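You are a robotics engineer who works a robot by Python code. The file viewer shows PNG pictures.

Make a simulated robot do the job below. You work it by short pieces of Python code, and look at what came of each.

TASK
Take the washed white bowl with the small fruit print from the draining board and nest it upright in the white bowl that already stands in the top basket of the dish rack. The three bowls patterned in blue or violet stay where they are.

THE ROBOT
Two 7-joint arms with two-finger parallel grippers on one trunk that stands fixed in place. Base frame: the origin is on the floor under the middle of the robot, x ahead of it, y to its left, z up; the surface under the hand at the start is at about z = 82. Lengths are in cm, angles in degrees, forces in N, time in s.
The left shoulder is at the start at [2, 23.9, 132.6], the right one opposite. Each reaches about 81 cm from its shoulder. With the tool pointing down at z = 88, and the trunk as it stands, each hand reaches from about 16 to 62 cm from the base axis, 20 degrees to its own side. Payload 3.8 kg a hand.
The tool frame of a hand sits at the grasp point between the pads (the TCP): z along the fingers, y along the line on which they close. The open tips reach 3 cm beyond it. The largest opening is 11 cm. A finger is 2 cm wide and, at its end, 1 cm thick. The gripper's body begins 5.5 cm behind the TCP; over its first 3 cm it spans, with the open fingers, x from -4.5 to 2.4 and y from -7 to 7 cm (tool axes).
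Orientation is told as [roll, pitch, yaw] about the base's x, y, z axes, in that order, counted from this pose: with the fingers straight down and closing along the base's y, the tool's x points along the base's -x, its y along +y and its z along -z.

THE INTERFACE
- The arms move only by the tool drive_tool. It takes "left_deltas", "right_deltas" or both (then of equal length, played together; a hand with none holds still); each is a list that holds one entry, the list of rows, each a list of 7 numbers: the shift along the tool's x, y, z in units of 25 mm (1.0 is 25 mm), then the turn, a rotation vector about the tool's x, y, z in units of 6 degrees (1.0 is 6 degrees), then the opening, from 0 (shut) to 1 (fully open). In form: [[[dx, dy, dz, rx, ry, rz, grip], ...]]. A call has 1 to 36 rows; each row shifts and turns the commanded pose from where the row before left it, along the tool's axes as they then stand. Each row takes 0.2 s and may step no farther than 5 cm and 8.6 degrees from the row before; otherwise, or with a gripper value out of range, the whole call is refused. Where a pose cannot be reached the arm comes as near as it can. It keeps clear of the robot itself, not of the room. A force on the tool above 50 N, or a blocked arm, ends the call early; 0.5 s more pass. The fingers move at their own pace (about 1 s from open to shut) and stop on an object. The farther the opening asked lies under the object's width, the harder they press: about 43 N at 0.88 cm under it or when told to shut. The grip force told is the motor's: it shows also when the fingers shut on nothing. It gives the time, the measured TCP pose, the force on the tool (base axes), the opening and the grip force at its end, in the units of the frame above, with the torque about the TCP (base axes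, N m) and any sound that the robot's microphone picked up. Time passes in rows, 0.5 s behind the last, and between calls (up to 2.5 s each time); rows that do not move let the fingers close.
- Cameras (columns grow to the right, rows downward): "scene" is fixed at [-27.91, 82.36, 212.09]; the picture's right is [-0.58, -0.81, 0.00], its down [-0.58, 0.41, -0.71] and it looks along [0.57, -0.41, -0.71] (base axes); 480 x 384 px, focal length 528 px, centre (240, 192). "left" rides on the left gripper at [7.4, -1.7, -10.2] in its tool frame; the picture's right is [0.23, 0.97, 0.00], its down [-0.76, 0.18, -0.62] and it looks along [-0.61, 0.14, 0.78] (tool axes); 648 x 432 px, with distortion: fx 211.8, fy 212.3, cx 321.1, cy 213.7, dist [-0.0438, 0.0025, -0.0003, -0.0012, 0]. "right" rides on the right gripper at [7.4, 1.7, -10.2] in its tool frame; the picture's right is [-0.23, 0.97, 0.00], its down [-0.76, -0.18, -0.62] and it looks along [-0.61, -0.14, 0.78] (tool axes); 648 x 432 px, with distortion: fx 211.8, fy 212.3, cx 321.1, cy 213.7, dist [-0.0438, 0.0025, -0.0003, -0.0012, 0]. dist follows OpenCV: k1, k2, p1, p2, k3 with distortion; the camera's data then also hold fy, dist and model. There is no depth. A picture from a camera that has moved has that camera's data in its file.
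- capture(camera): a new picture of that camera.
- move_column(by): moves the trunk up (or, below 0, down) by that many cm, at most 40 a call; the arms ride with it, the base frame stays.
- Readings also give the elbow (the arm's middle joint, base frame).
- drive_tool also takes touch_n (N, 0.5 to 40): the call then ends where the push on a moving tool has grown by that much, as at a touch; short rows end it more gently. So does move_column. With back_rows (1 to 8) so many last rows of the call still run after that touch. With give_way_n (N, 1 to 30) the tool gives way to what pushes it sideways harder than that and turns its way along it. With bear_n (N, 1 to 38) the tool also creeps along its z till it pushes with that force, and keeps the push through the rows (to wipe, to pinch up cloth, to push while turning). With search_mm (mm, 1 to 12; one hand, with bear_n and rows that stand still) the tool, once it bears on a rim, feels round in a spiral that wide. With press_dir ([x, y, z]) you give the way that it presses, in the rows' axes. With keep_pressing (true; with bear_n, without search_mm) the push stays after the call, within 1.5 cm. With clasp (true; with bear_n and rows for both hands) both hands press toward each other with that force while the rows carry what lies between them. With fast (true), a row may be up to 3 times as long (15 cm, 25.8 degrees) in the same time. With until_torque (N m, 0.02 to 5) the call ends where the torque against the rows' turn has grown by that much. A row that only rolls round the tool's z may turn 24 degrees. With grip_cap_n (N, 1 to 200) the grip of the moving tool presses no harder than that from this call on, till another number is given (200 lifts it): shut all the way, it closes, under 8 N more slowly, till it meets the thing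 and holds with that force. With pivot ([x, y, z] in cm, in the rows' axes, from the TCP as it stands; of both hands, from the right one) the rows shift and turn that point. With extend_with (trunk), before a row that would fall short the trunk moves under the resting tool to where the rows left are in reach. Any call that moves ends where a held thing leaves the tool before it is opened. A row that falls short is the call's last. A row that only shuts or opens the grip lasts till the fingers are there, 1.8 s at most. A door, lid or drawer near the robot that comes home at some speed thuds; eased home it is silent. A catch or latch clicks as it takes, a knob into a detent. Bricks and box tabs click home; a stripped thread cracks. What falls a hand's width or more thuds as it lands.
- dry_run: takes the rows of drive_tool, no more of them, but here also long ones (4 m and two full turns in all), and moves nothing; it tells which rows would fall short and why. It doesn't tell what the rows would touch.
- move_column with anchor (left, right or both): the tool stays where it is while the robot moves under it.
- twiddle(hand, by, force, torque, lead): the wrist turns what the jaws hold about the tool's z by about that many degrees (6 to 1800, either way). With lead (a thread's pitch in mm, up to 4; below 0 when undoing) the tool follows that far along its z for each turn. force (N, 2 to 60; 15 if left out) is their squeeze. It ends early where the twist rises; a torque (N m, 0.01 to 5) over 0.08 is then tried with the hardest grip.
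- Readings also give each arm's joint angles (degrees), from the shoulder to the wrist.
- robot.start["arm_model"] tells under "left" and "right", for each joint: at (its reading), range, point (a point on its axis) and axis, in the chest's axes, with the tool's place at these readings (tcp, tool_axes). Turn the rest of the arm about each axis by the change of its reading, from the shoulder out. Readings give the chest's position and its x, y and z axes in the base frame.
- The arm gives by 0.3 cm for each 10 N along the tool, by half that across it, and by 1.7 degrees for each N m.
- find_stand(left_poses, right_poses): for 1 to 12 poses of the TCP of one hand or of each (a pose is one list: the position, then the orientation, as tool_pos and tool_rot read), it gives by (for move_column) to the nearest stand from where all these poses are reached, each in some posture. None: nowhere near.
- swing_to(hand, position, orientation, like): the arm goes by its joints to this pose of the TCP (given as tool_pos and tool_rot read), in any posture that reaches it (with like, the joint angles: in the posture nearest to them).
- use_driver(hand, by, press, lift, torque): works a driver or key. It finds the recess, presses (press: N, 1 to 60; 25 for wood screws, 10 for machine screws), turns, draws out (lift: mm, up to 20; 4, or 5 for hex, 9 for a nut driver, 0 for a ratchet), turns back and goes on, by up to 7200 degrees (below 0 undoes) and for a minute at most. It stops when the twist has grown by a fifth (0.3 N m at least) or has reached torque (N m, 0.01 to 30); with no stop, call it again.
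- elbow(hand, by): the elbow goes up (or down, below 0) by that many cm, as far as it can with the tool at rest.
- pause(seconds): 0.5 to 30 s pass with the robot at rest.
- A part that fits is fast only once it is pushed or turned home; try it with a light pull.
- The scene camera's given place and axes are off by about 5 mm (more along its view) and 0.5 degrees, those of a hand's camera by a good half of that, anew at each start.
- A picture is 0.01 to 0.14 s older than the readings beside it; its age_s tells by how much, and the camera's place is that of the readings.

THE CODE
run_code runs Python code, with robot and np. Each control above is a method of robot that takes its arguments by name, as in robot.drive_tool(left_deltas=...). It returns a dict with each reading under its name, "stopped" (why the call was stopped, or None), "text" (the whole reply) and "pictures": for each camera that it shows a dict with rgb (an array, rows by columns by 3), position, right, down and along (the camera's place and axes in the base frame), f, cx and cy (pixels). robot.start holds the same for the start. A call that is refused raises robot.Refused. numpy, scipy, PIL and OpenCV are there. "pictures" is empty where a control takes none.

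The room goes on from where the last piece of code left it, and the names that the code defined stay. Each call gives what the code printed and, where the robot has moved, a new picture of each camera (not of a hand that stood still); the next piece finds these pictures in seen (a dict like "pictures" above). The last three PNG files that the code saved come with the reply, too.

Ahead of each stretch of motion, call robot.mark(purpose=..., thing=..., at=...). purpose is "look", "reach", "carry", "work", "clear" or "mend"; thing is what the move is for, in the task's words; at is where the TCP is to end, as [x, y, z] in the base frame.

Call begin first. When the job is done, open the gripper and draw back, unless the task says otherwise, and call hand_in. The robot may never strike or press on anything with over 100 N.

Request:
begin()

```text
The code runs in /workdir/runs/start0.
t: 0.0
left_tool_pos: [24.14, 34.54, 151.85]
left_tool_rot: [0.0, 0.1, 0.0]
left_ft_force: [0.4, 0.3, -0.4]
left_ft_torque: [0.02, 0.01, 0.04]
left_grip_width: 11.0
left_grip_force: 0.0
left_joint angles: [9.2, 133.7, 31.9, 97.0, -35.1, 115.2, -150.1]
left_elbow: [0.66, 46.06, 156.14]
right_tool_pos: [35.56, 1.57, 154.69]
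right_tool_rot: [-0.1, 0.0, 0.1]
right_ft_force: [0.0, 0.5, 0.3]
right_ft_torque: [-0.03, -0.03, 0.0]
right_grip_width: 11.0
right_grip_force: 0.0
right_joint angles: [146.4, -2.7, -103.0, 48.8, 144.1, -115.2, 57.6]
right_elbow: [20.43, -19.62, 158.98]
trunk travel left (down, up): [-42.3, 14.7]
chest position: [0.07, 0.03, 132.67]
chest axes: [[1.0, 0.0, 0.0], [0.0, 1.0, 0.0], [0.0, 0.0, 1.0]]
at 0 s; pictures: scene, right, left
```

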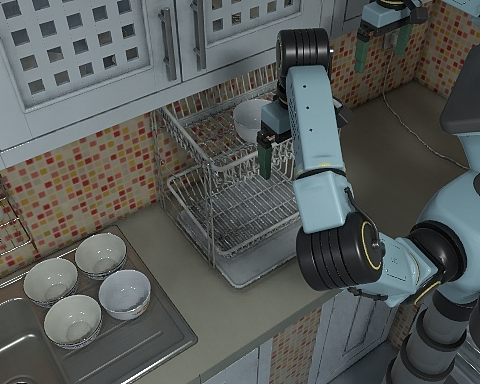

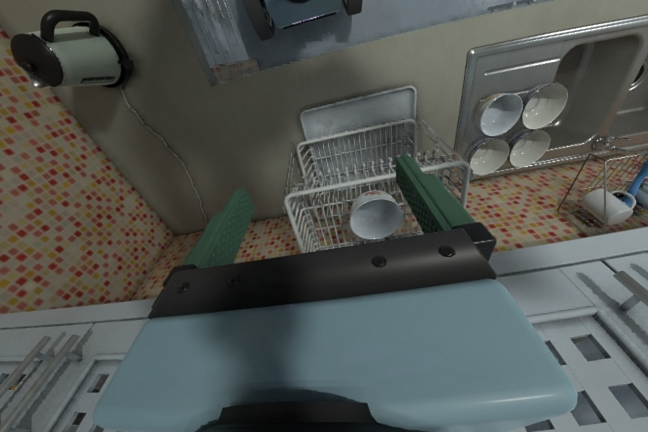

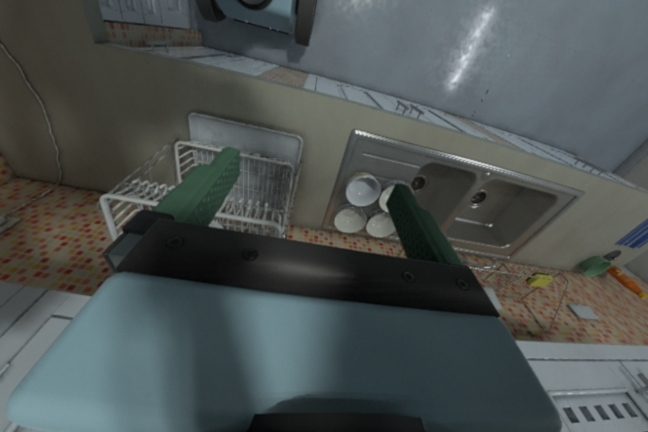

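```python
from PIL import Image
import cv2, json
P=robot.start['pictures']
for k,v in P.items():
    print(k,{a:(b if a!='rgb' else b.shape) for a,b in v.items()})
print({k:v for k,v in robot.start.items() if k not in('pictures',)})
def crop(im,box,s,name):
    x0,y0,x1,y1=box
    c=cv2.resize(im[y0:y1,x0:x1],None,fx=s,fy=s,interpolation=cv2.INTER_CUBIC)
    Image.fromarray(c).save(name)
crop(P['scene']['rgb'],(0,210,180,370),6,'a.png')
crop(P['right']['rgb'],(440,60,600,200),7,'b.png')
crop(P['scene']['rgb'],(140,50,350,300),4,'c.png')
```

```text
scene {'position': array([-27.91,  82.36, 212.09]), 'right': array([-0.5822, -0.8131,  0.    ]), 'down': array([-0.5763,  0.4126, -0.7054]), 'along': array([ 0.5736, -0.4107, -0.7088]), 'f': 527.5, 'cx': 240.0, 'cy': 192.0, 'age_s': 0.096, 'rgb': (384, 480, 3)}
right {'position': array([ 28.18,   3.17, 165.14]), 'right': array([0.226 , 0.9741, 0.0013]), 'down': array([ 0.7614, -0.1775,  0.6236]), 'along': array([ 0.6077, -0.1399, -0.7818]), 'f': 211.8, 'cx': 321.1, 'cy': 213.7, 'fy': 212.3, 'dist': array([-0.0438,  0.0025, -0.0003, -0.0012,  0.    ]), 'model': 'radial', 'age_s': 0.032, 'rgb': (432, 648, 3)}
left {'position': array([ 16.6 ,  32.71, 162.13]), 'right': array([-0.2286,  0.9735, -0.0011]), 'down': array([0.7612, 0.1795, 0.6232]), 'along': array([ 0.6069,  0.1416, -0.7821]), 'f': 211.8, 'cx': 321.1, 'cy': 213.7, 'fy': 212.3, 'dist': array([-0.0438,  0.0025, -0.0003, -0.0012,  0.    ]), 'model': 'radial', 'age_s': 0.014, 'rgb': (432, 648, 3)}
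{'stopped': None, 'text': 't: 0.0\nleft_tool_pos: [24.14, 34.54, 151.85]\nleft_tool_rot: [0.0, 0.1, 0.0]\nleft_ft_force: [0.4, 0.3, -0.4]\nleft_ft_torque: [0.02, 0.01, 0.04]\nleft_grip_width: 11.0\nleft_grip_force: 0.0\nleft_joint angles: [9.2, 133.7, 31.9, 97.0, -35.1, 115.2, -150.1]\nleft_elbow: [0.66, 46.06, 156.14]\nright_tool_pos: [35.56, 1.57, 154.69]\nright_tool_rot: [-0.1, 0.0, 0.1]\nright_ft_force: [0.0, 0.5, 0.3]\nright_ft_torque: [-0.03, -0.03, 0.0]\nright_grip_width: 11.0\nright_grip_force: 0.0\nright_joint angles: [146.4, -2.7, -103.0, 48.8, 144.1, -115.2, 57.6]\nright_elbow: [20.43, -19.62, 158.98]\ntrunk travel left (down, up): [-42.3, 14.7]\nchest position: [0.07, 0.03, 132.67]\nchest axes: [[1.0, 0.0, 0.0], [0.0, 1.0, 0.0], [0.0, 0.0, 1.0]]', 't': 0.0, 'left_tool_pos': [24.14, 34.54, 151.85], 'left_tool_rot': [0.0, 0.1, 0.0], 'left_ft_force': [0.4, 0.3, -0.4], 'left_ft_torque': [0.02, 0.01, 0.04], 'left_grip_width': 11.0, 'left_grip_force': 0.0, 'left_joint angles': [9.2, 133.7, 31.9, 97.0, -35.1, 115.2, -150.1], 'left_elbow': [0.66, 46.06, 156.14], 'right_tool_pos': [35.56, 1.57, 154.69], 'right_tool_rot': [-0.1, 0.0, 0.1], 'right_ft_force': [0.0, 0.5, 0.3], 'right_ft_torque': [-0.03, -0.03, 0.0], 'right_grip_width': 11.0, 'right_grip_force': 0.0, 'right_joint angles': [146.4, -2.7, -103.0, 48.8, 144.1, -115.2, 57.6], 'right_elbow': [20.43, -19.62, 158.98], 'trunk travel left (down, up)': [-42.3, 14.7], 'chest position': [0.07, 0.03, 132.67], 'chest axes': [[1.0, 0.0, 0.0], [0.0, 1.0, 0.0], [0.0, 0.0, 1.0]], 'arm_model': {'left': {'at': [9.2, 133.74, 31.93, 97.03, -35.12, 115.16, -150.1], 'range': [[-66.0, 170.0], [-23.0, 147.0], [-147.0, 147.0], [2.0, 144.0], [-164.0, 164.0], [-115.0, 115.0], [-172.0, 172.0]], 'point': [[2.0, 16.98, 0.0], [2.0, 23.88,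 0.0], [0.93, 30.87, 6.6], [0.74, 46.09, 23.52], [8.16, 43.78, 29.76], [24.04, 34.65, 38.37], [24.04, 34.65, 32.87]], 'axis': [[0.0, -1.0, 0.0], [0.9871, 0.0, 0.1598], [0.1105, -0.7225, -0.6825], [0.62, 0.5868, -0.5208], [-0.7844, 0.4514, -0.4254], [0.4988, 0.8667, -0.0001], [-0.0001, 0.0002, 1.0]], 'slides': [False, False, False, False, False, False, False], 'tcp': [24.04, 34.64, 19.37], 'tool_axes': [[-1.0, 0.0003, -0.0001], [0.0003, 1.0, -0.0002], [0.0001, -0.0002, -1.0]]}, 'right': {'at': [146.42, -2.75, -102.97, 48.78, 144.14, -115.17, 57.58], 'range': [[-66.0, 170.0], [-23.0, 147.0], [-147.0, 147.0], [2.0, 144.0], [-164.0, 164.0], [-115.0, 115.0], [-172.0, 172.0]], 'point': [[2.0, -16.98, 0.0], [2.0, -23.88, 0.0], [7.34, -23.42, 8.05], [20.29, -19.45, 26.35], [25.83, -13.97, 32.57], [35.65, 1.48, 41.18], [35.65, 1.48, 35.68]], 'axis': [[0.0, -1.0, 0.0], [0.8331, 0.0, -0.5531], [0.5525, 0.048, 0.8321], [-0.8178, 0.2242, 0.53], [0.4853, 0.7637, 0.4257], [0.844, -0.5363, 0.0001], [0.0003, 0.0004, -1.0]], 'slides': [False, False, False, False, False, False, False], 'tcp': [35.65, 1.49, 22.18], 'tool_axes': [[-1.0, 0.0002, -0.0003], [0.0002, 1.0, 0.0004], [0.0003, 0.0004, -1.0]]}}}
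at 0 s; pictures: a.png, b.png, c.png
```

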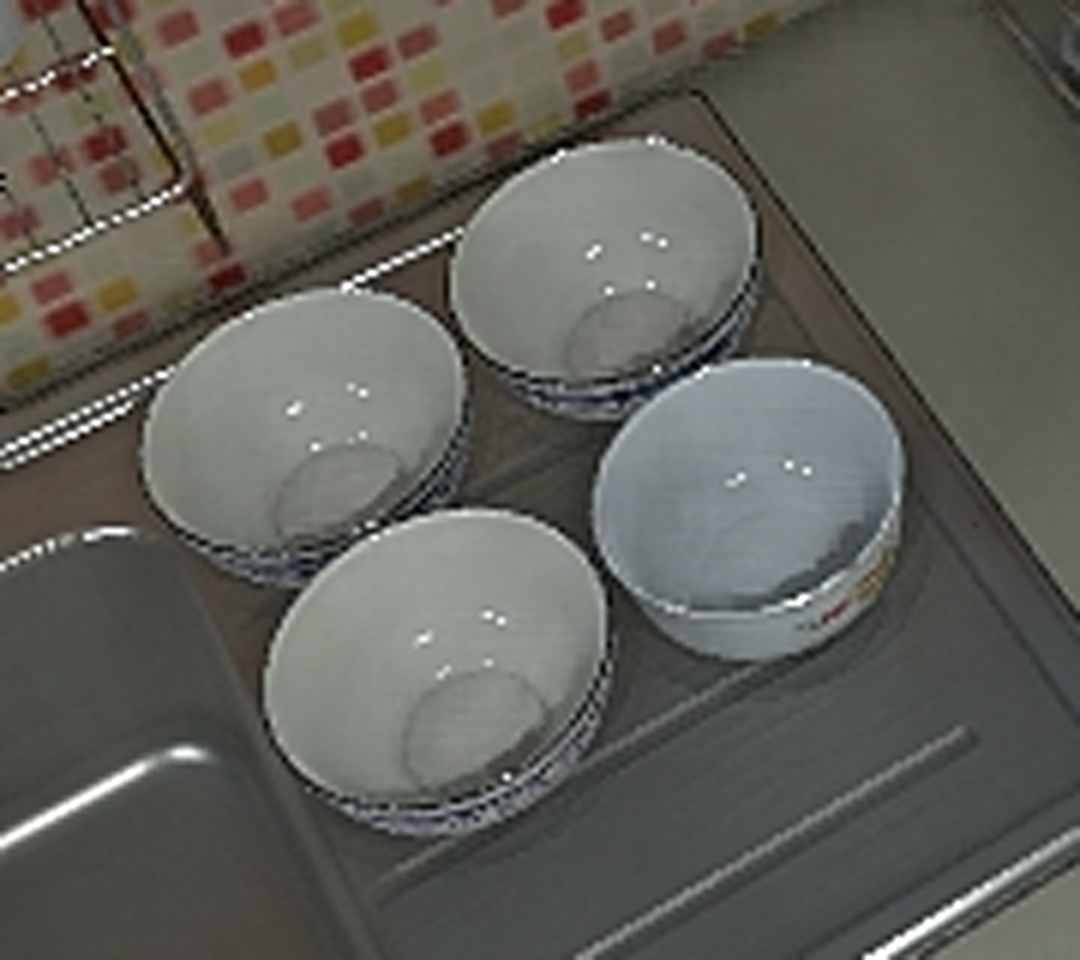

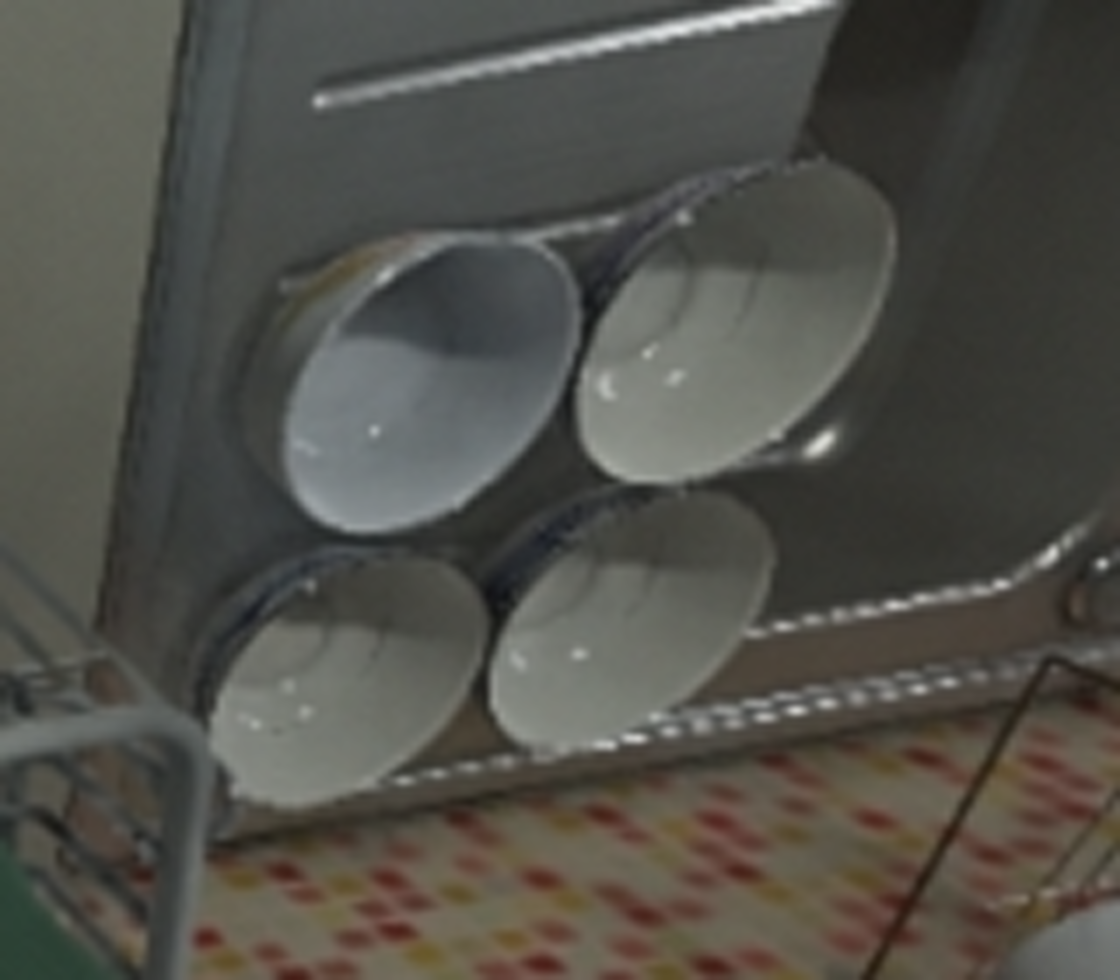

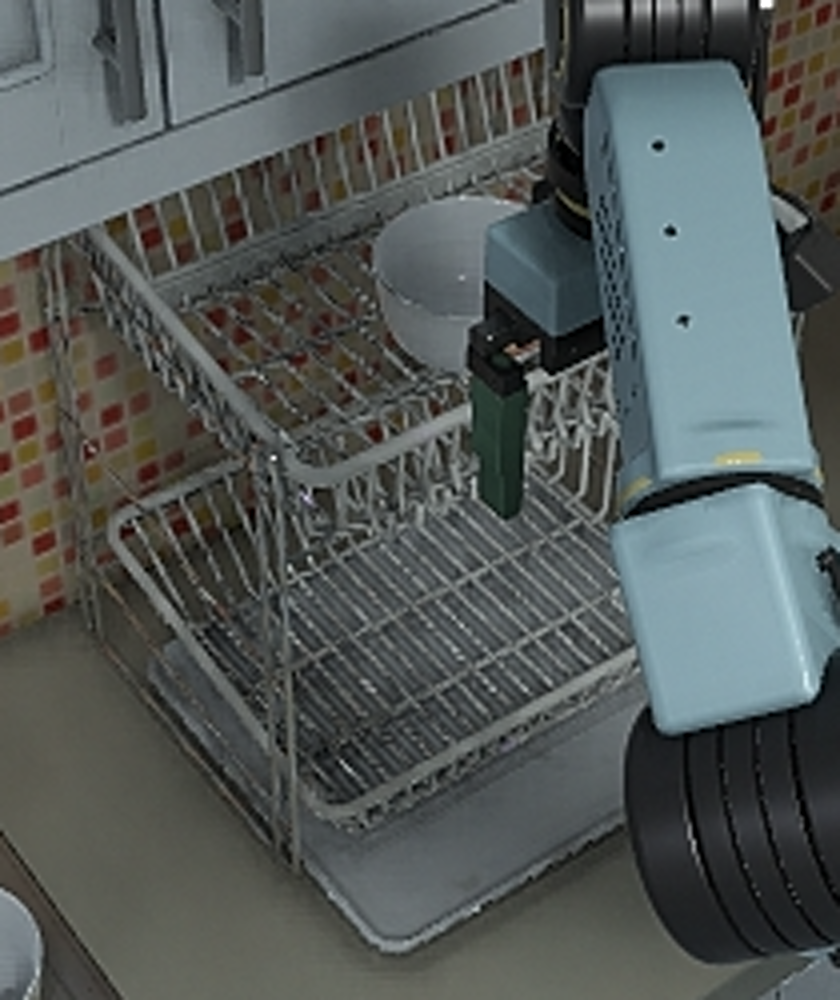

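```python
def Kd(c):
    K=np.array([[c['f'],0,c['cx']],[0,c.get('fy',c['f']),c['cy']],[0,0,1.]])
    d=np.array(c.get('dist',np.zeros(5)),float)
    return K,d
def Rm(c): return np.array([c['right'],c['down'],c['along']])
def proj(c,X):
    X=np.atleast_2d(np.array(X,float)); K,d=Kd(c)
    Y=(X-c['position'])@Rm(c).T
    return cv2.projectPoints(Y,np.zeros(3),np.zeros(3),K,d)[0][:,0]
def ray(c,uv):
    K,d=Kd(c)
    uv=np.atleast_2d(np.array(uv,float))
    n=cv2.undistortPointsIter(uv[:,None],K,d,None,None,(3,50,1e-9))[:,0]
    r=np.c_[n,np.ones(len(n))]@Rm(c)
    return r/np.linalg.norm(r,axis=1)[:,None]
def onz(c,uv,z):
    r=ray(c,uv); t=(z-c['position'][2])/r[:,2]
    return c['position']+r*t[:,None]
def onx(c,uv,x):
    r=ray(c,uv); t=(x-c['position'][0])/r[:,0]
    return c['position']+r*t[:,None]
def tri(*obs):
    A=np.zeros((3,3));b=np.zeros(3)
    for c,uv in obs:
        r=ray(c,uv)[0];M=np.eye(3)-np.outer(r,r);A+=M;b+=M@c['position']
    X=np.linalg.solve(A,b)
    return X.round(2),[ (proj(c,X)[0]-uv).round(1) for c,uv in obs]
def crop(im,box,s,name,gam=1.0,pts=None):
    x0,y0,x1,y1=box
    c=cv2.resize(im[y0:y1,x0:x1],None,fx=s,fy=s,interpolation=cv2.INTER_CUBIC)
    if gam!=1: c=(255*(c/255.)**gam).astype(np.uint8)
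    c=np.ascontiguousarray(c)
    if pts is not None:
        for p in pts:
            q=(np.array(p)-[x0,y0]+0.5)*s-0.5
            if np.all(np.abs(q)<1e4): cv2.circle(c,(int(round(q[0])),int(round(q[1]))),1,(255,0,0),-1)
    Image.fromarray(c).save(name)
def unc(pts,box,s): return (np.array(pts,float)+0.5)/s-0.5+np.array(box[:2])
crop(P['right']['rgb'],(270,70,490,270),5,'a.png',0.8)
crop(P['left']['rgb'],(80,90,440,260),3,'b.png',0.8)
crop(P['scene']['rgb'],(0,0,480,384),2.5,'c.png',0.8)
```

```text
at 0 s; pictures: a.png, b.png, c.png
```

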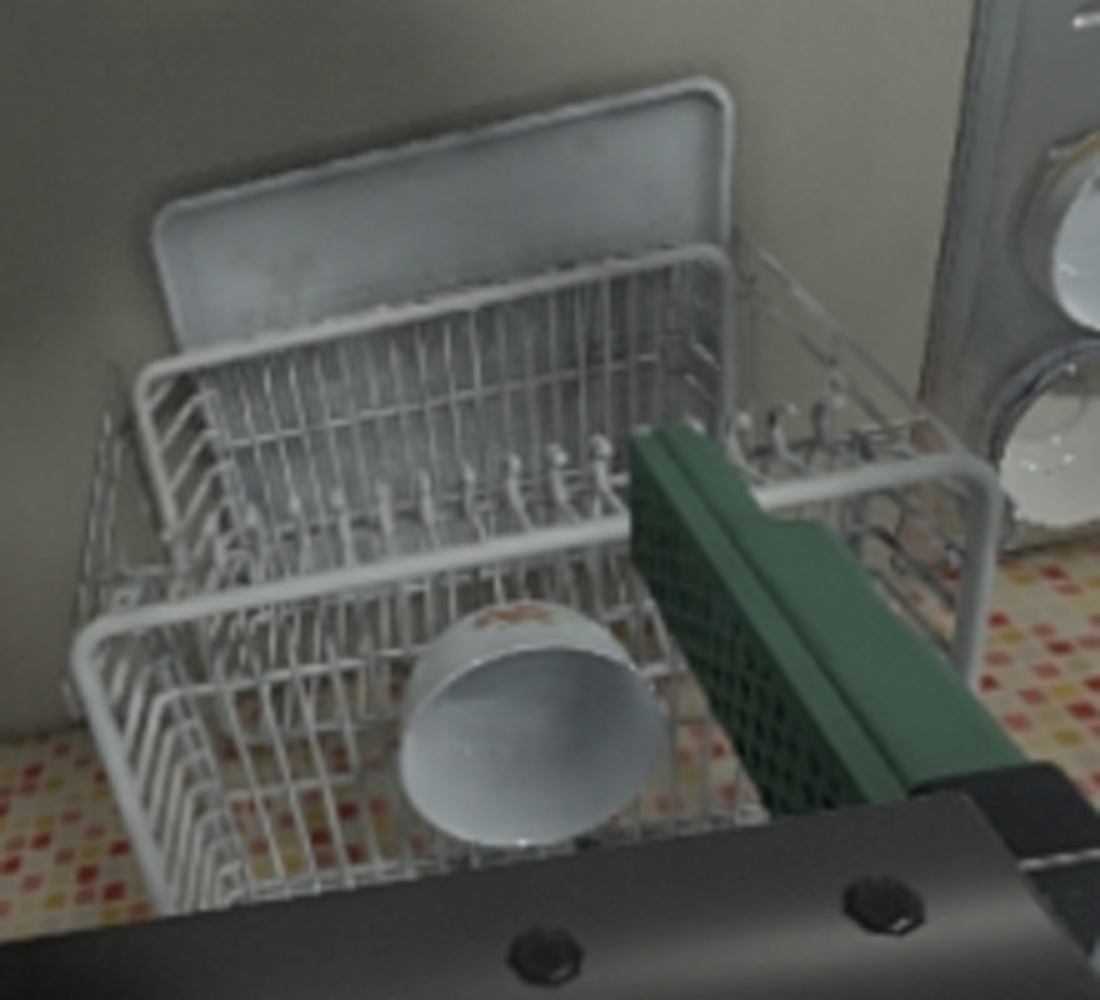

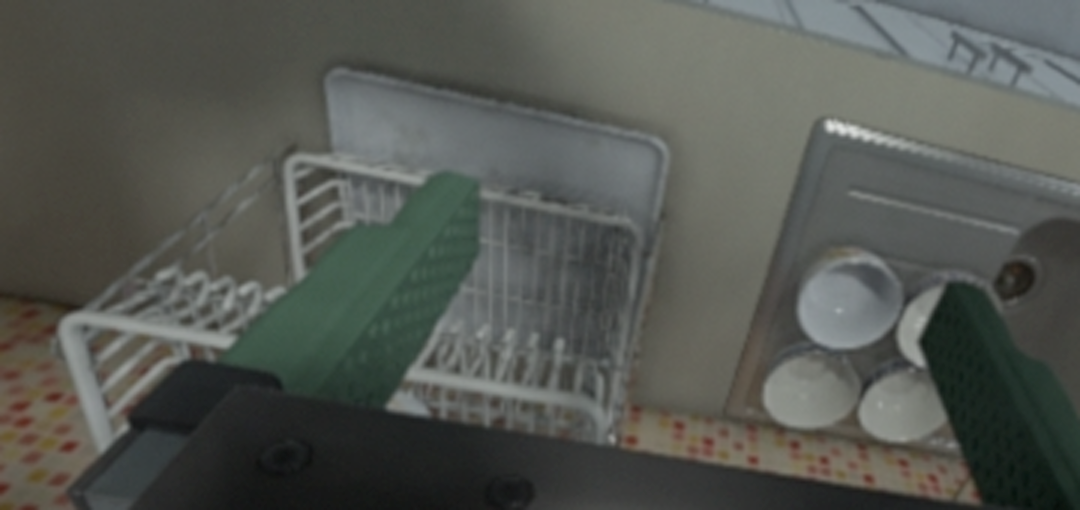

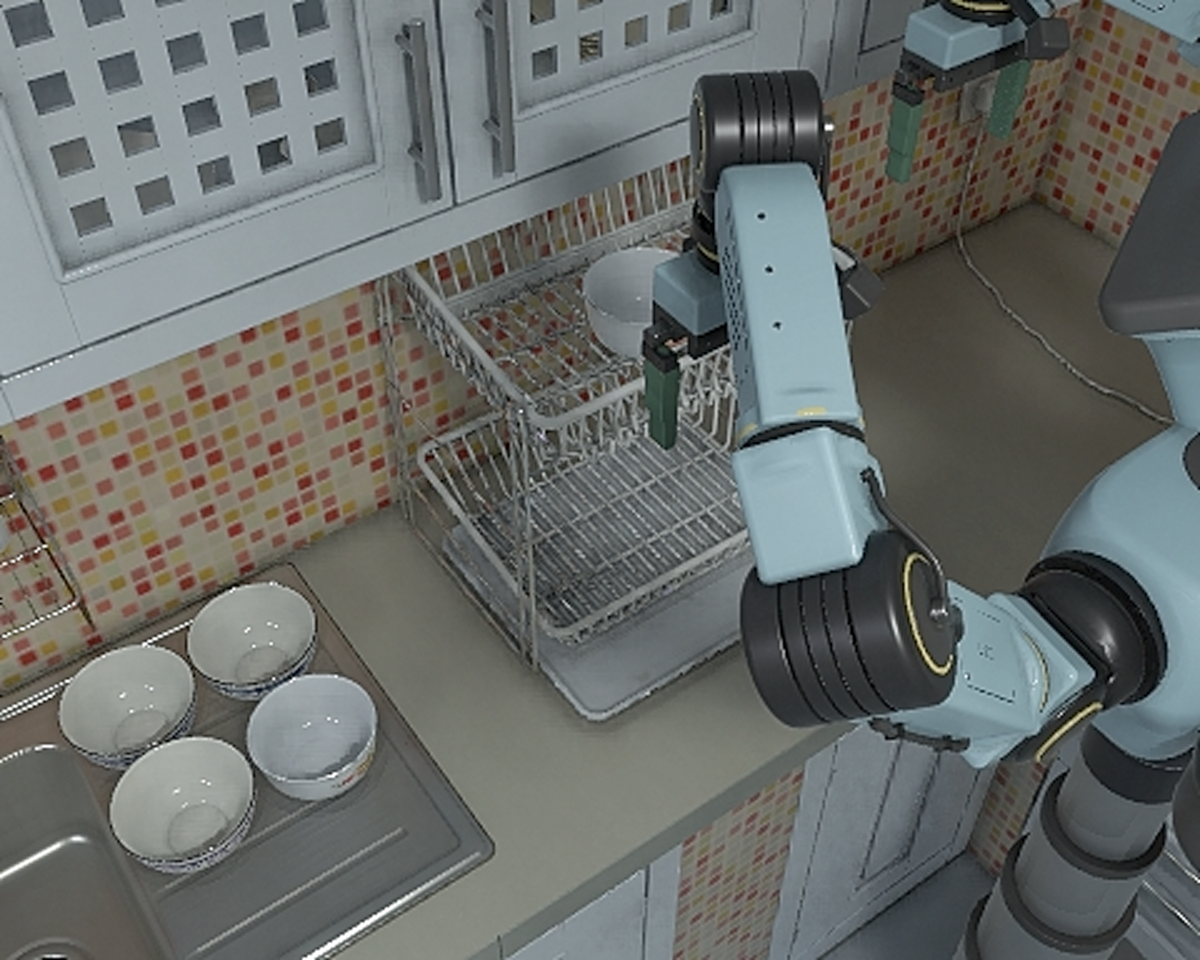

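```python
from scipy.optimize import least_squares
S,R_,L=P['scene'],P['right'],P['left']
def circ(p,n=360):
    a=np.linspace(0,2*np.pi,n,endpoint=False)
    tx,ty=(p[4],p[5]) if len(p)>4 else (0,0)
    dx=p[3]*np.cos(a);dy=p[3]*np.sin(a)
    return np.c_[p[0]+dx,p[1]+dy,p[2]+tx*dx+ty*dy]
def fitrim(obs,p0,fixr=None):
    def res(p):
        out=[]
        for c,uv in obs:
            r=ray(c,uv); n=np.array([-(p[4] if len(p)>4 else 0),-(p[5] if len(p)>4 else 0),1.]);n/=np.linalg.norm(n)
            t=((p[:3]-c['position'])@n)/(r@n)
            X=c['position']+r*t[:,None]
            out+=list(np.linalg.norm(X-p[:3],axis=1)-p[3])
        if fixr: out.append(20*(p[3]-fixr))
        return np.array(out)
    s=least_squares(res,np.array(p0,float))
    return s.x,np.sqrt(np.mean(s.fun**2))
sA=unc([(595,505),(612,440),(660,393),(720,366),(790,359),(850,375),(890,410),(906,465),(893,520),(860,565),(800,600),(740,616),(670,606),(620,570)],(0,210),6)
rA=unc([(286,440),(300,385),(345,315),(400,265),(470,237),(530,238),(570,270),(581,320),(566,385),(525,450),(460,507),(390,533),(335,526),(298,490)],(440,60),7)
lA=unc([(797,305),(808,275),(835,257),(865,257),(890,275),(902,302),(893,330),(865,347),(835,347),(808,332)],(80,90),3)
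pA,e=fitrim([(S,sA),(R_,rA),(L,lA)],[50,50,88,6.5]);print('A',pA,e)
print(fitrim([(S,sA),(R_,rA)],[50,50,88,6.5]))
rB=unc([(402,760),(415,715),(455,675),(510,651),(570,645),(625,662),(658,695),(664,740),(640,790),(590,828),(525,845),(460,835),(418,802)],(270,70),5)
sB=unc([(374,258),(385,228),(415,207),(455,197),(495,198),(380,282),(405,305),(440,316),(475,316)],(140,50),4)
pB,e=fitrim([(S,sB),(R_,rB)],[50,10,120,6.5]);print('B',pB,e)
print(fitrim([(S,sB),(R_,rB)],[50,10,120,6.5],fixr=pA[3]))
print(fitrim([(S,sB),(R_,rB)],[50,10,120,6.5,0,0]))
# others
o1=unc([(264,690),(290,610),(360,545),(450,511),(540,520),(595,570),(609,640),(580,715),(510,780),(420,808),(335,795),(280,750)],(0,210),6)
o2=unc([(450,280),(475,210),(540,162),(630,139),(705,155),(752,205),(755,270),(715,330),(650,370),(570,385),(495,360),(460,320)],(0,210),6)
r1=unc([(578,395),(598,320),(660,240),(740,182),(810,160),(870,183),(895,235),(878,310),(825,390),(750,450),(670,483),(605,465)],(440,60),7)
r2=unc([(210,730),(235,665),(295,600),(370,560),(440,560),(485,605),(478,665),(435,735),(360,790),(290,806),(230,785)],(440,60),7)
pO1,e=fitrim([(S,o1),(R_,r1)],[50,60,88,6.5]);print(pO1,e)
pO2,e=fitrim([(S,o2),(R_,r2)],[60,50,88,6.5]);print(pO2,e)
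# rack corners
print('top FL',tri((S,unc([(305,474)],(140,50),4)[0]),(R_,unc([(985,470)],(270,70),5)[0]),(L,unc([(600,408)],(80,90),3)[0])))
print('top FR',tri((R_,unc([(84,640)],(270,70),5)[0]),(L,unc([(68,322)],(80,90),3)[0])))
print('tray FL',tri((S,unc([(392,948)],(140,50),4)[0]),(R_,unc([(722,84)],(270,70),5)[0]),(L,unc([(664,143)],(80,90),3)[0])))
print('low FL',tri((S,unc([(335,810)],(140,50),4)[0]),(R_,unc([(718,252)],(270,70),5)[0]),(L,unc([(636,222)],(80,90),3)[0])))
print('sink FR',tri((S,unc([(494,850)],(0,0),2.5)[0]),(L,unc([(820,119)],(80,90),3)[0]),(R_,np.array([468,50.]))))
crop(P['right']['rgb'],(400,200,648,432),4,'a.png',0.8)
crop(P['left']['rgb'],(448,240,648,432),5,'b.png',0.8)
crop(P['right']['rgb'],(0,250,248,432),4,'c.png',0.8)
```

```text
A [58.31245261 59.61273801 89.98391914  7.07741596] 0.42418302036381983
(array([58.59906292, 59.65807578, 89.98807808,  7.0127148 ]), np.float64(0.16047916317504904))
B [ 65.99637537   9.14858606 123.43658124   6.85237408] 0.16351610929436403
(array([ 66.04406757,   9.05833955, 123.35360271,   7.06660567]), np.float64(0.2606481795785578))
(array([-35.84025427,  46.4103933 , 139.48761538,  81.40251475,
         1.53589965,   1.68075023]), np.float64(9.089293215919715e-15))
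[58.88195471 74.845473   89.290616    7.40529063] 0.1274499063333763
[74.6321774  59.37552868 89.7396972   7.41121594] 0.1422328159257794
top FL (array([ 54.91,  30.45, 121.94]), [array([0.2, 1.8]), array([-0.1, -1.1]), array([-1. ,  2.5])])
top FR (array([ 54.64, -11.65, 122.23]), [array([-0.1, -0.2]), array([0.1, 0.3])])
tray FL (array([44.48, 31.45, 84.13]), [array([-0.2,  0.2]), array([-0.3, -1.5]), array([-0.3,  1.4])])
low FL (array([53.81, 29.77, 88.91]), [array([0.3, 1.1]), array([-0.2, -1.8]), array([-0.6,  2.5])])
sink FR (array([37.86, 49.53, 81.98]), [array([0.1, 0.6]), array([-0.7,  1.3]), array([ 0.3, -1.3])])
at 0 s; pictures: a.png, b.png, c.png
```

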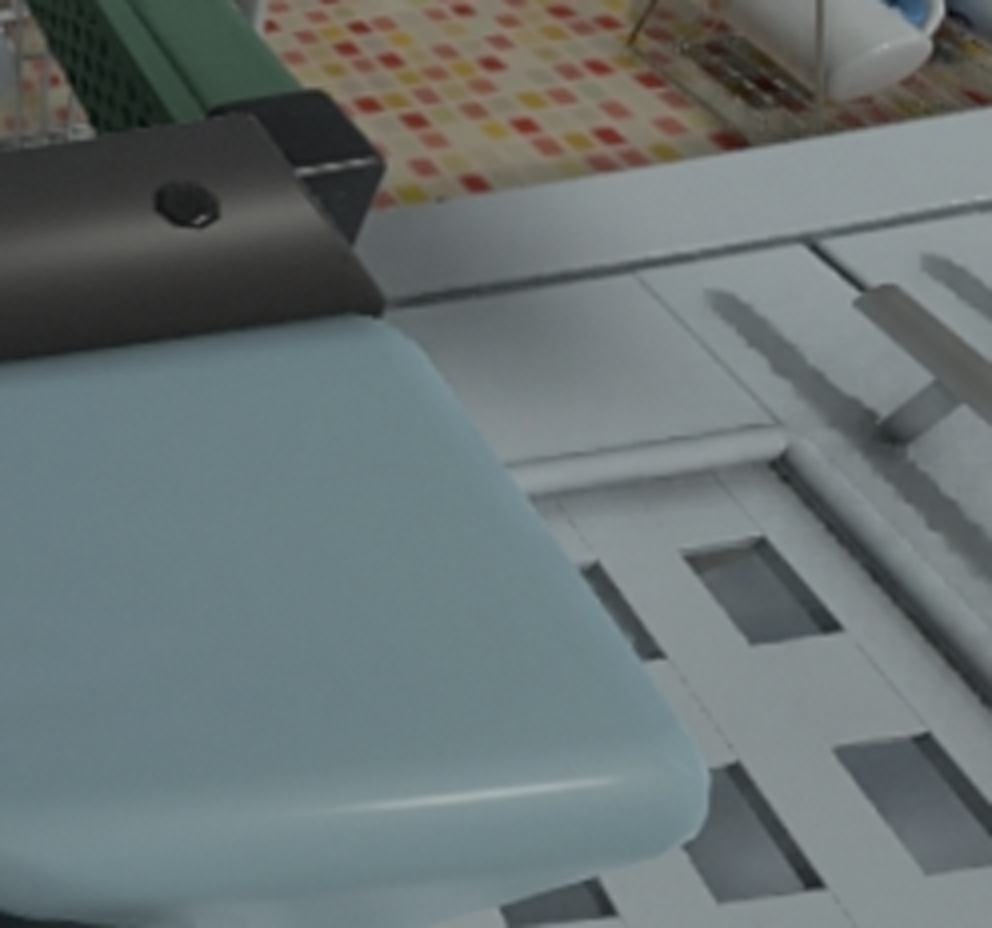

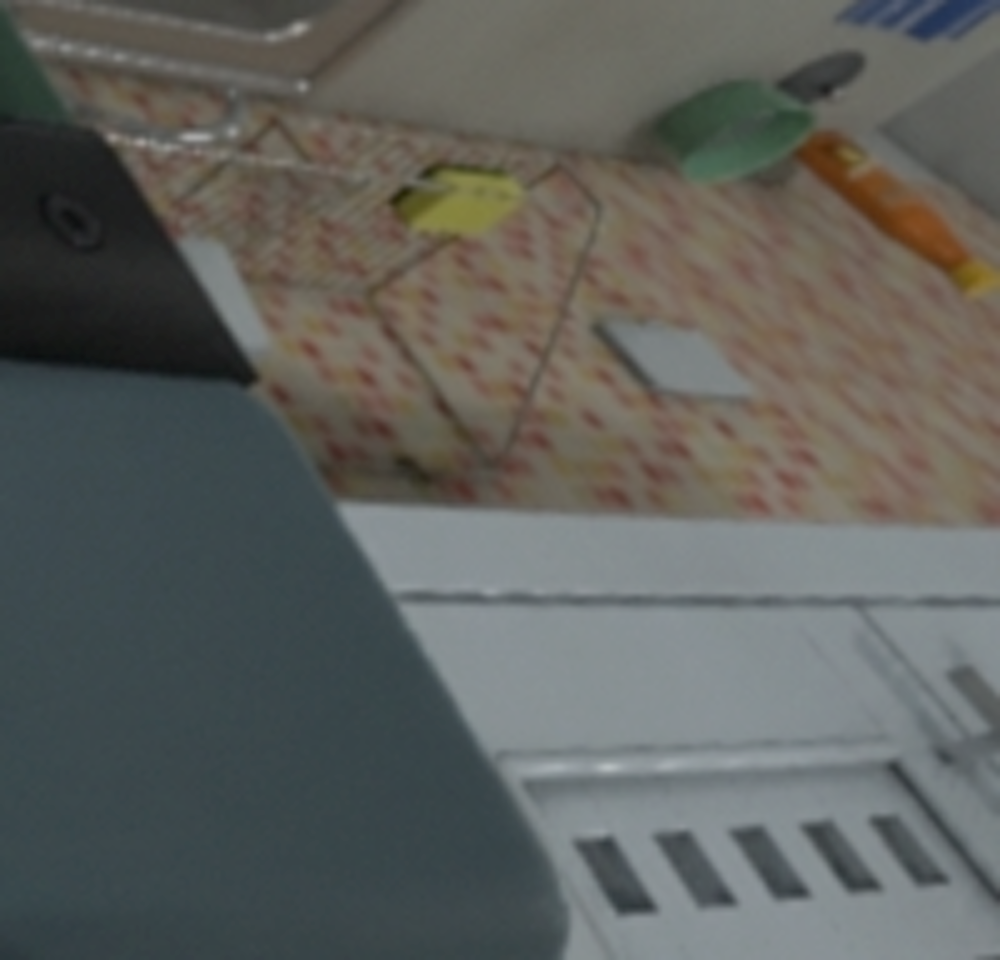

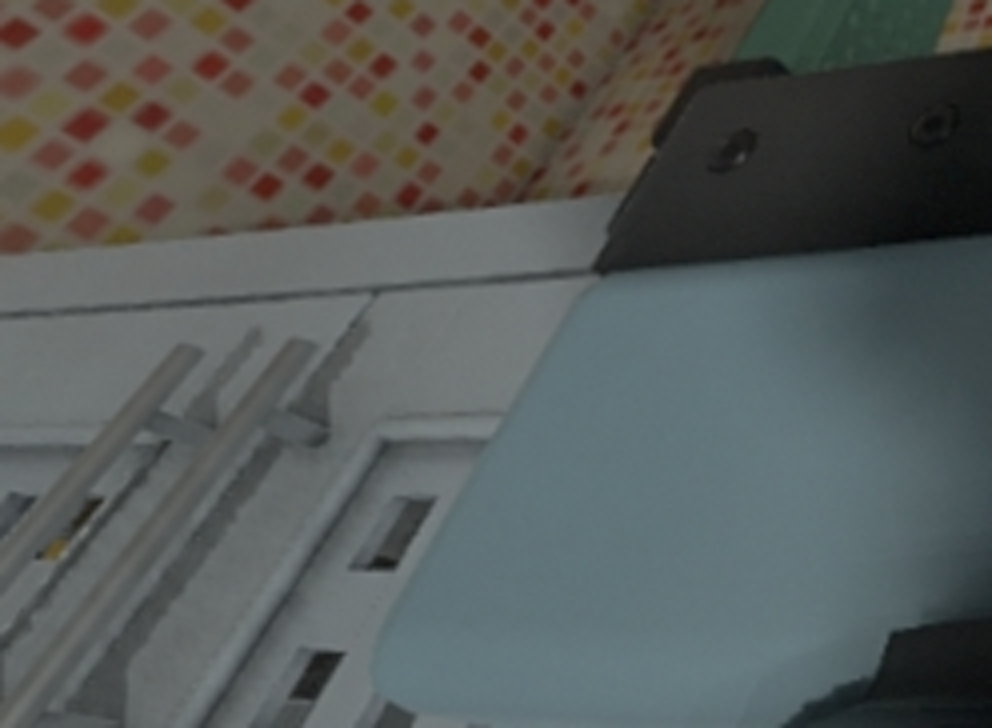

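```python
print('door gap',tri((S,unc([(455,206)],(0,0),2.5)[0]),(R_,unc([(808,245)],(400,200),4)[0])))
print('handle',tri((S,unc([(503,172)],(0,0),2.5)[0]),(R_,unc([(872,295)],(400,200),4)[0])))
print('handle2',onx(S,unc([(432,198),(412,22)],(0,0),2.5),49))
def liney(obs):
    # line parallel to y: x,z
    A=[];b=[]
    for c,uv in obs:
        for r in ray(c,uv):
            n=np.array([r[2],-r[0]]);n/=np.linalg.norm(n)
            A.append(n);b.append(n@c['position'][[0,2]])
    x=np.linalg.lstsq(np.array(A),np.array(b),rcond=None)[0]
    return x,(np.array(A)@x-b).round(2)
sE=unc([(20,419),(380,277),(690,165)],(0,0),2.5)
rE=np.r_[unc([(370,211),(700,158),(985,108)],(400,200),4),unc([(5,254),(300,227),(610,196)],(0,250),4)]
lE=unc([(345,503),(700,517)],(448,240),5)
print('pelmet lower',liney([(S,sE),(R_,rE),(L,lE)]))
sE=unc([(20,374),(455,206),(690,117)],(0,0),2.5)
rE=np.r_[unc([(400,301),(808,237),(985,203)],(400,200),4),unc([(5,316),(300,293),(590,271)],(0,250),4)]
lE=unc([(410,598),(850,601)],(448,240),5)
print('door lower',liney([(S,sE),(R_,rE),(L,lE)]))
print('wall',onz(S,unc([(300,550),(1030,203)],(0,0),2.5),82))
print('counter edge',onz(S,unc([(500,905),(830,722)],(0,0),2.5),82))
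print('top front rail',liney([(S,unc([(350,462),(460,415)],(140,50),4)),(R_,unc([(200,603),(600,533),(850,480)],(270,70),5)),(L,unc([(120,325),(450,381),(540,393)],(80,90),3))]))
crop(P['left']['rgb'],(0,200,200,432),4,'a.png',0.8)
crop(P['scene']['rgb'],(140,70,300,190),7,'b.png',0.8)
```

```text
door gap (array([ 58.19,  36.16, 148.31]), [array([-0.1, -0.2]), array([-0.1, -0.2])])
handle (array([ 55.19,  32.94, 151.97]), [array([0. , 0.1]), array([0. , 0.2])])
handle2 [[ 49.          42.97935531 156.51947009]
 [ 49.          43.08421978 170.5213118 ]]
pelmet lower (array([ 59.50053421, 142.80871855]), array([ 0.28,  0.24, -0.72,  0.2 ,  0.3 ,  0.35, -0.36, -0.16,  0.03,
        0.02, -0.16]))
door lower (array([ 59.98825319, 146.79737734]), array([-0.04,  0.11,  0.07,  0.07,  0.21,  0.14, -0.23, -0.27, -0.11,
        0.13, -0.07]))
wall [[ 90.01771674  46.84791697  82.        ]
 [ 89.46476399 -94.64312391  82.        ]]
counter edge [[32.2432626  52.35220251 82.        ]
 [29.06749857  8.36451109 82.        ]]
top front rail (array([ 54.84522024, 121.16467871]), array([ 0.48,  0.16, -0.22,  0.21,  0.01,  0.02, -0.17, -0.49]))
at 0 s; pictures: a.png, b.png
```

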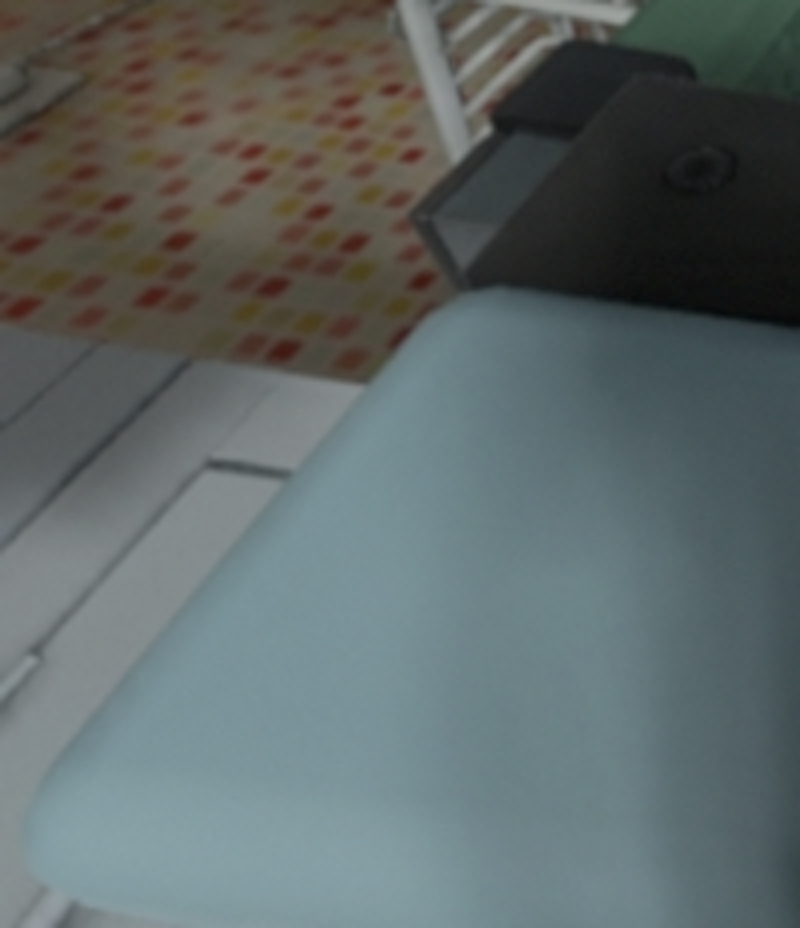

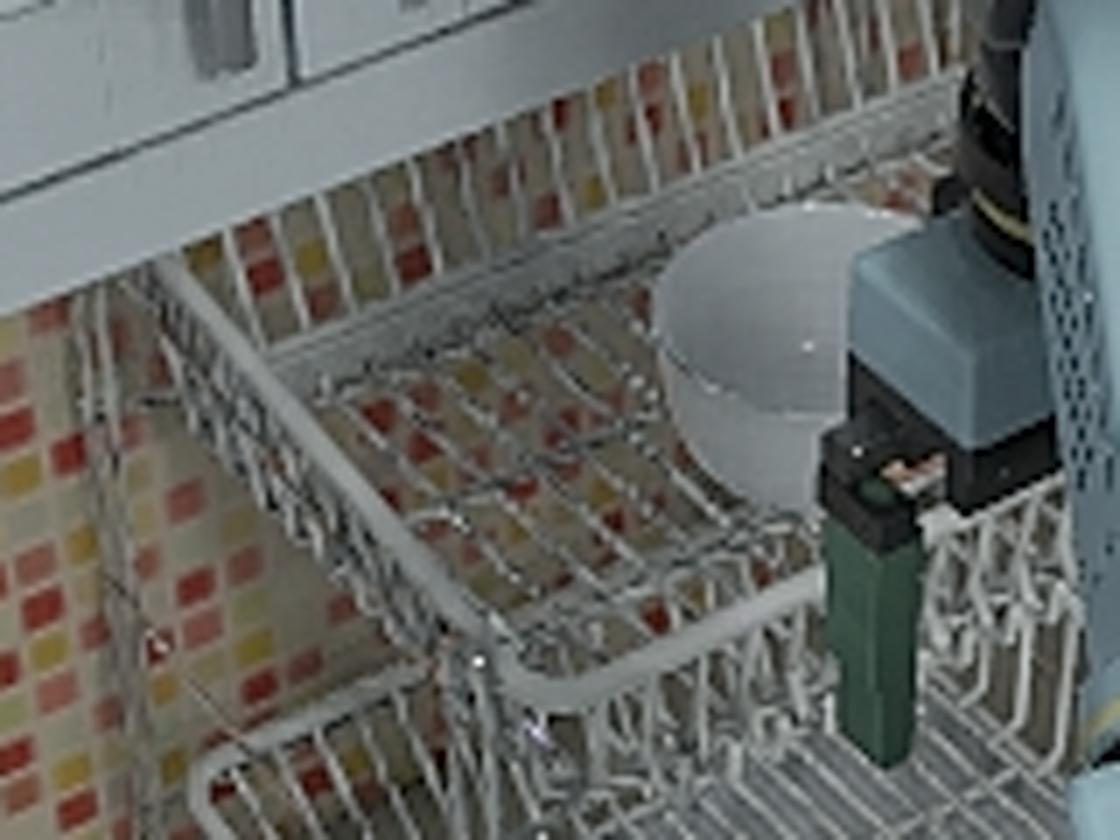

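```python
from scipy.spatial.transform import Rotation as Rot
R0=np.diag([-1.,1,-1])
def RT(rpy): return Rot.from_euler('xyz',rpy,degrees=True).as_matrix()@R0
def toRPY(M): return Rot.from_matrix(M@R0.T).as_euler('xyz',degrees=True)
def avg(cam,n=6):
    ps=[robot.capture(camera=cam)['pictures'][cam] for i in range(n)]
    c=dict(ps[0]);c['rgb']=np.mean([p['rgb'] for p in ps],axis=0).round().astype(np.uint8);return c
S2=avg('scene');R2=avg('right')
def boxpts(x,y,z,n=25):
    o=[]
    for a in x:
        for b in y: o+= [[a,b,t] for t in np.linspace(*z,n)]
    for a in x:
        for b in z: o+= [[a,t,b] for t in np.linspace(*y,n)]
    for a in y:
        for b in z: o+= [[t,a,b] for t in np.linspace(*x,n)]
    return np.array(o,float)
Tr=np.array(robot.start['right_tool_pos']);Tl=np.array(robot.start['left_tool_pos'])
g=np.r_[boxpts((-4.5,2.4),(-7,7),(-8.5,-5.5)),[[7.4,1.7,-10.2],[0,0,0],[0,5.5,3],[0,-5.5,3],[0,0,-13.5],[0,0,-19]]]
crop(S2['rgb'],(340,0,440,80),11,'a.png',0.6,proj(S2,Tr+g@R0.T))
g[-6,1]=-1.7
crop(S2['rgb'],(245,20,365,190),6,'b.png',0.6,proj(S2,Tl+g@R0.T))
crop(R2['rgb'],(460,80,540,150),13,'c.png',0.7,proj(R2,circ([58.6,59.66,90,7.01],60)))
```

```text
at 0 s; pictures: a.png, b.png, c.png
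```

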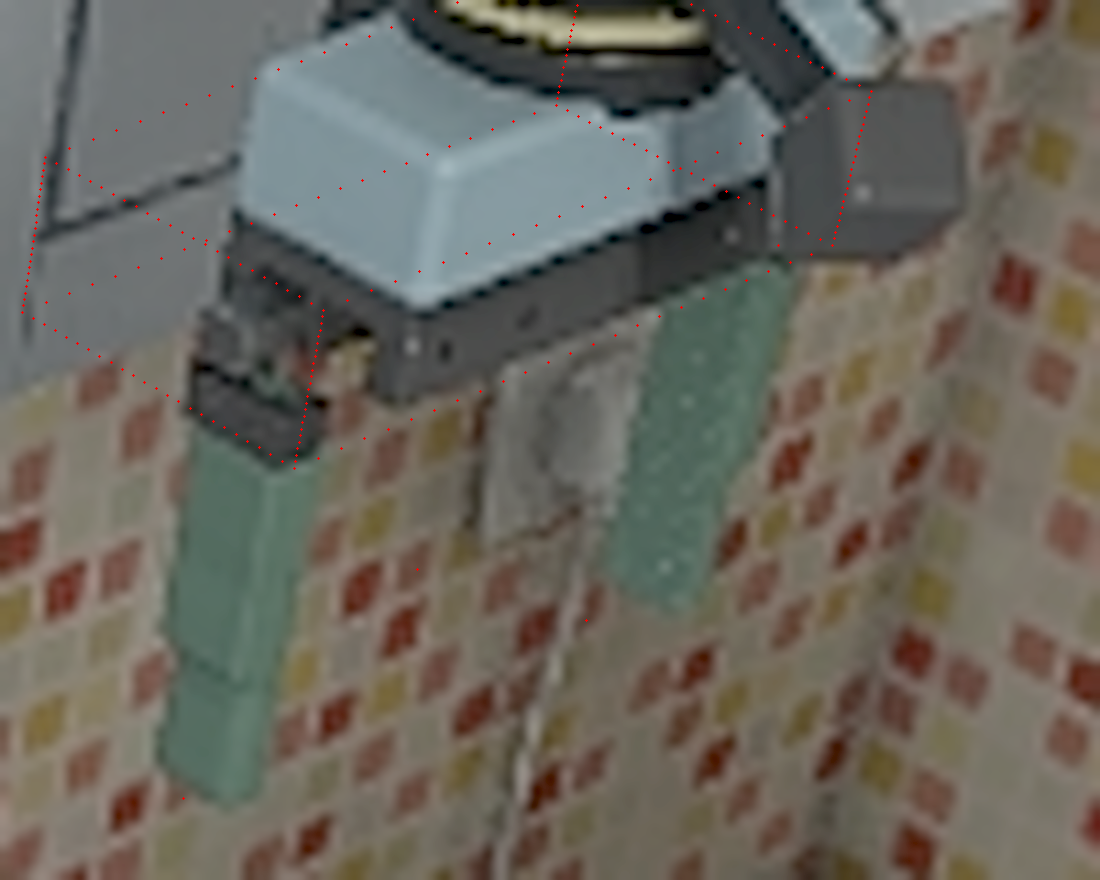

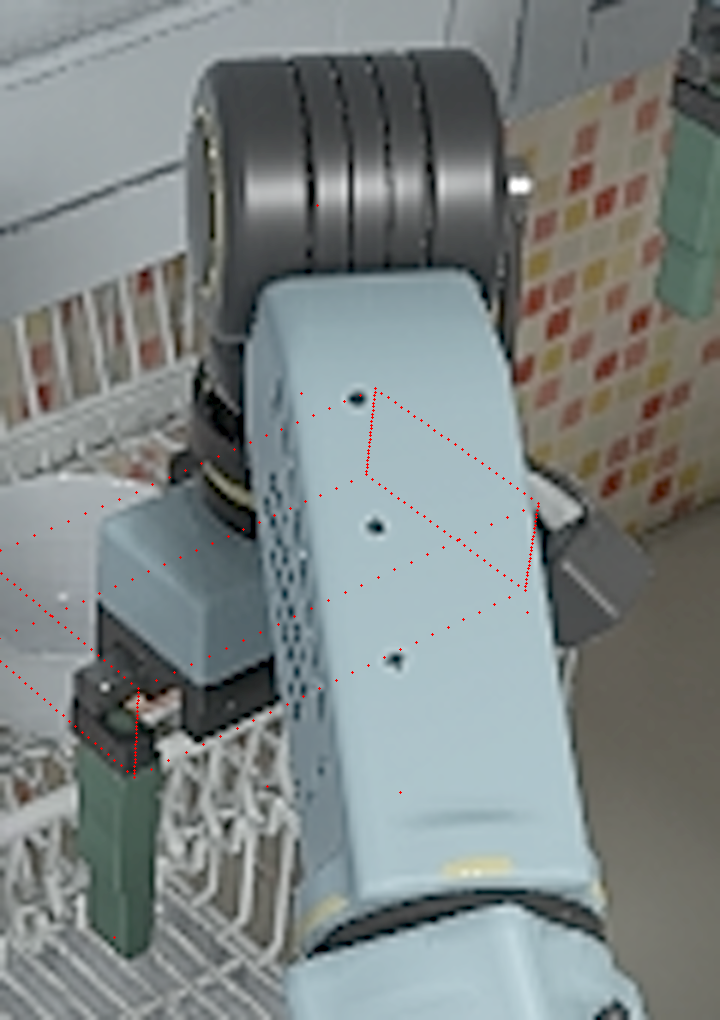

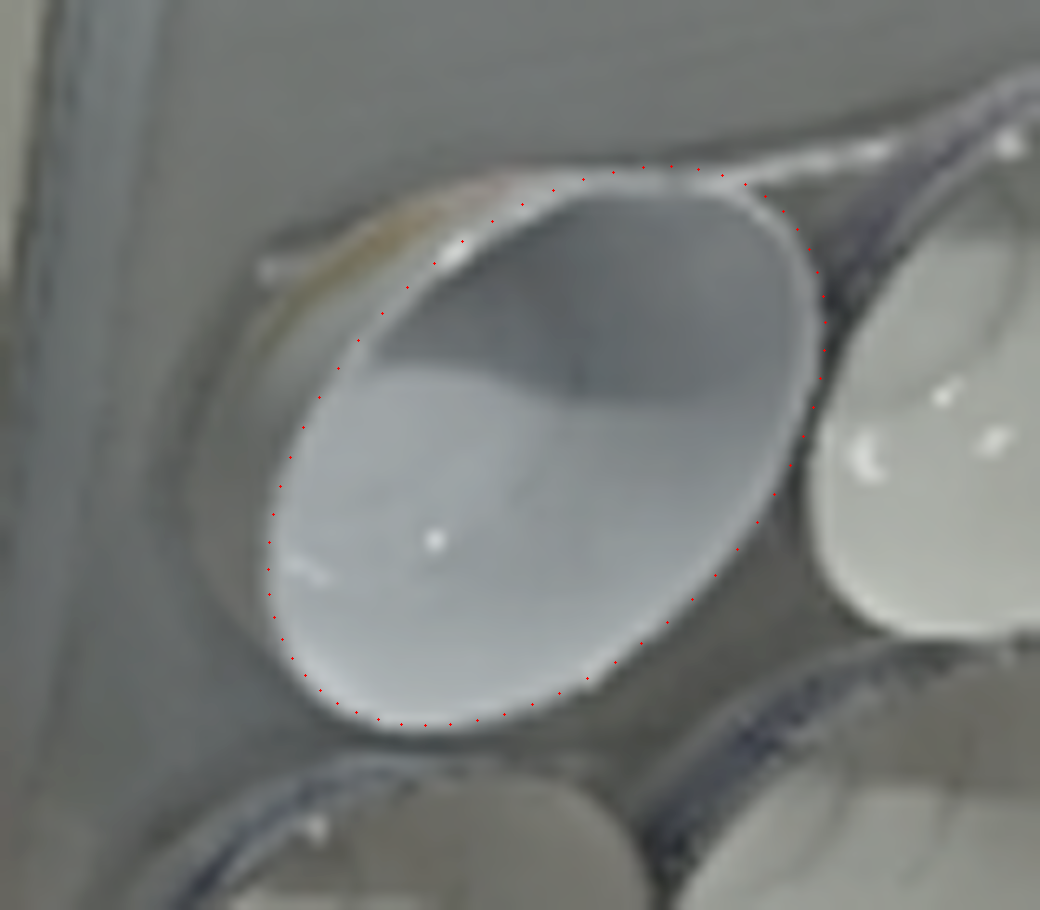

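```python
crop(S2['rgb'],(92,262,160,328),15,'a.png',0.7)
crop(R2['rgb'],(340,180,412,246),15,'b.png',0.7)
crop(S2['rgb'],(225,92,275,150),16,'c.png',0.7)
```

```text
at 0 s; pictures: a.png, b.png, c.png
```

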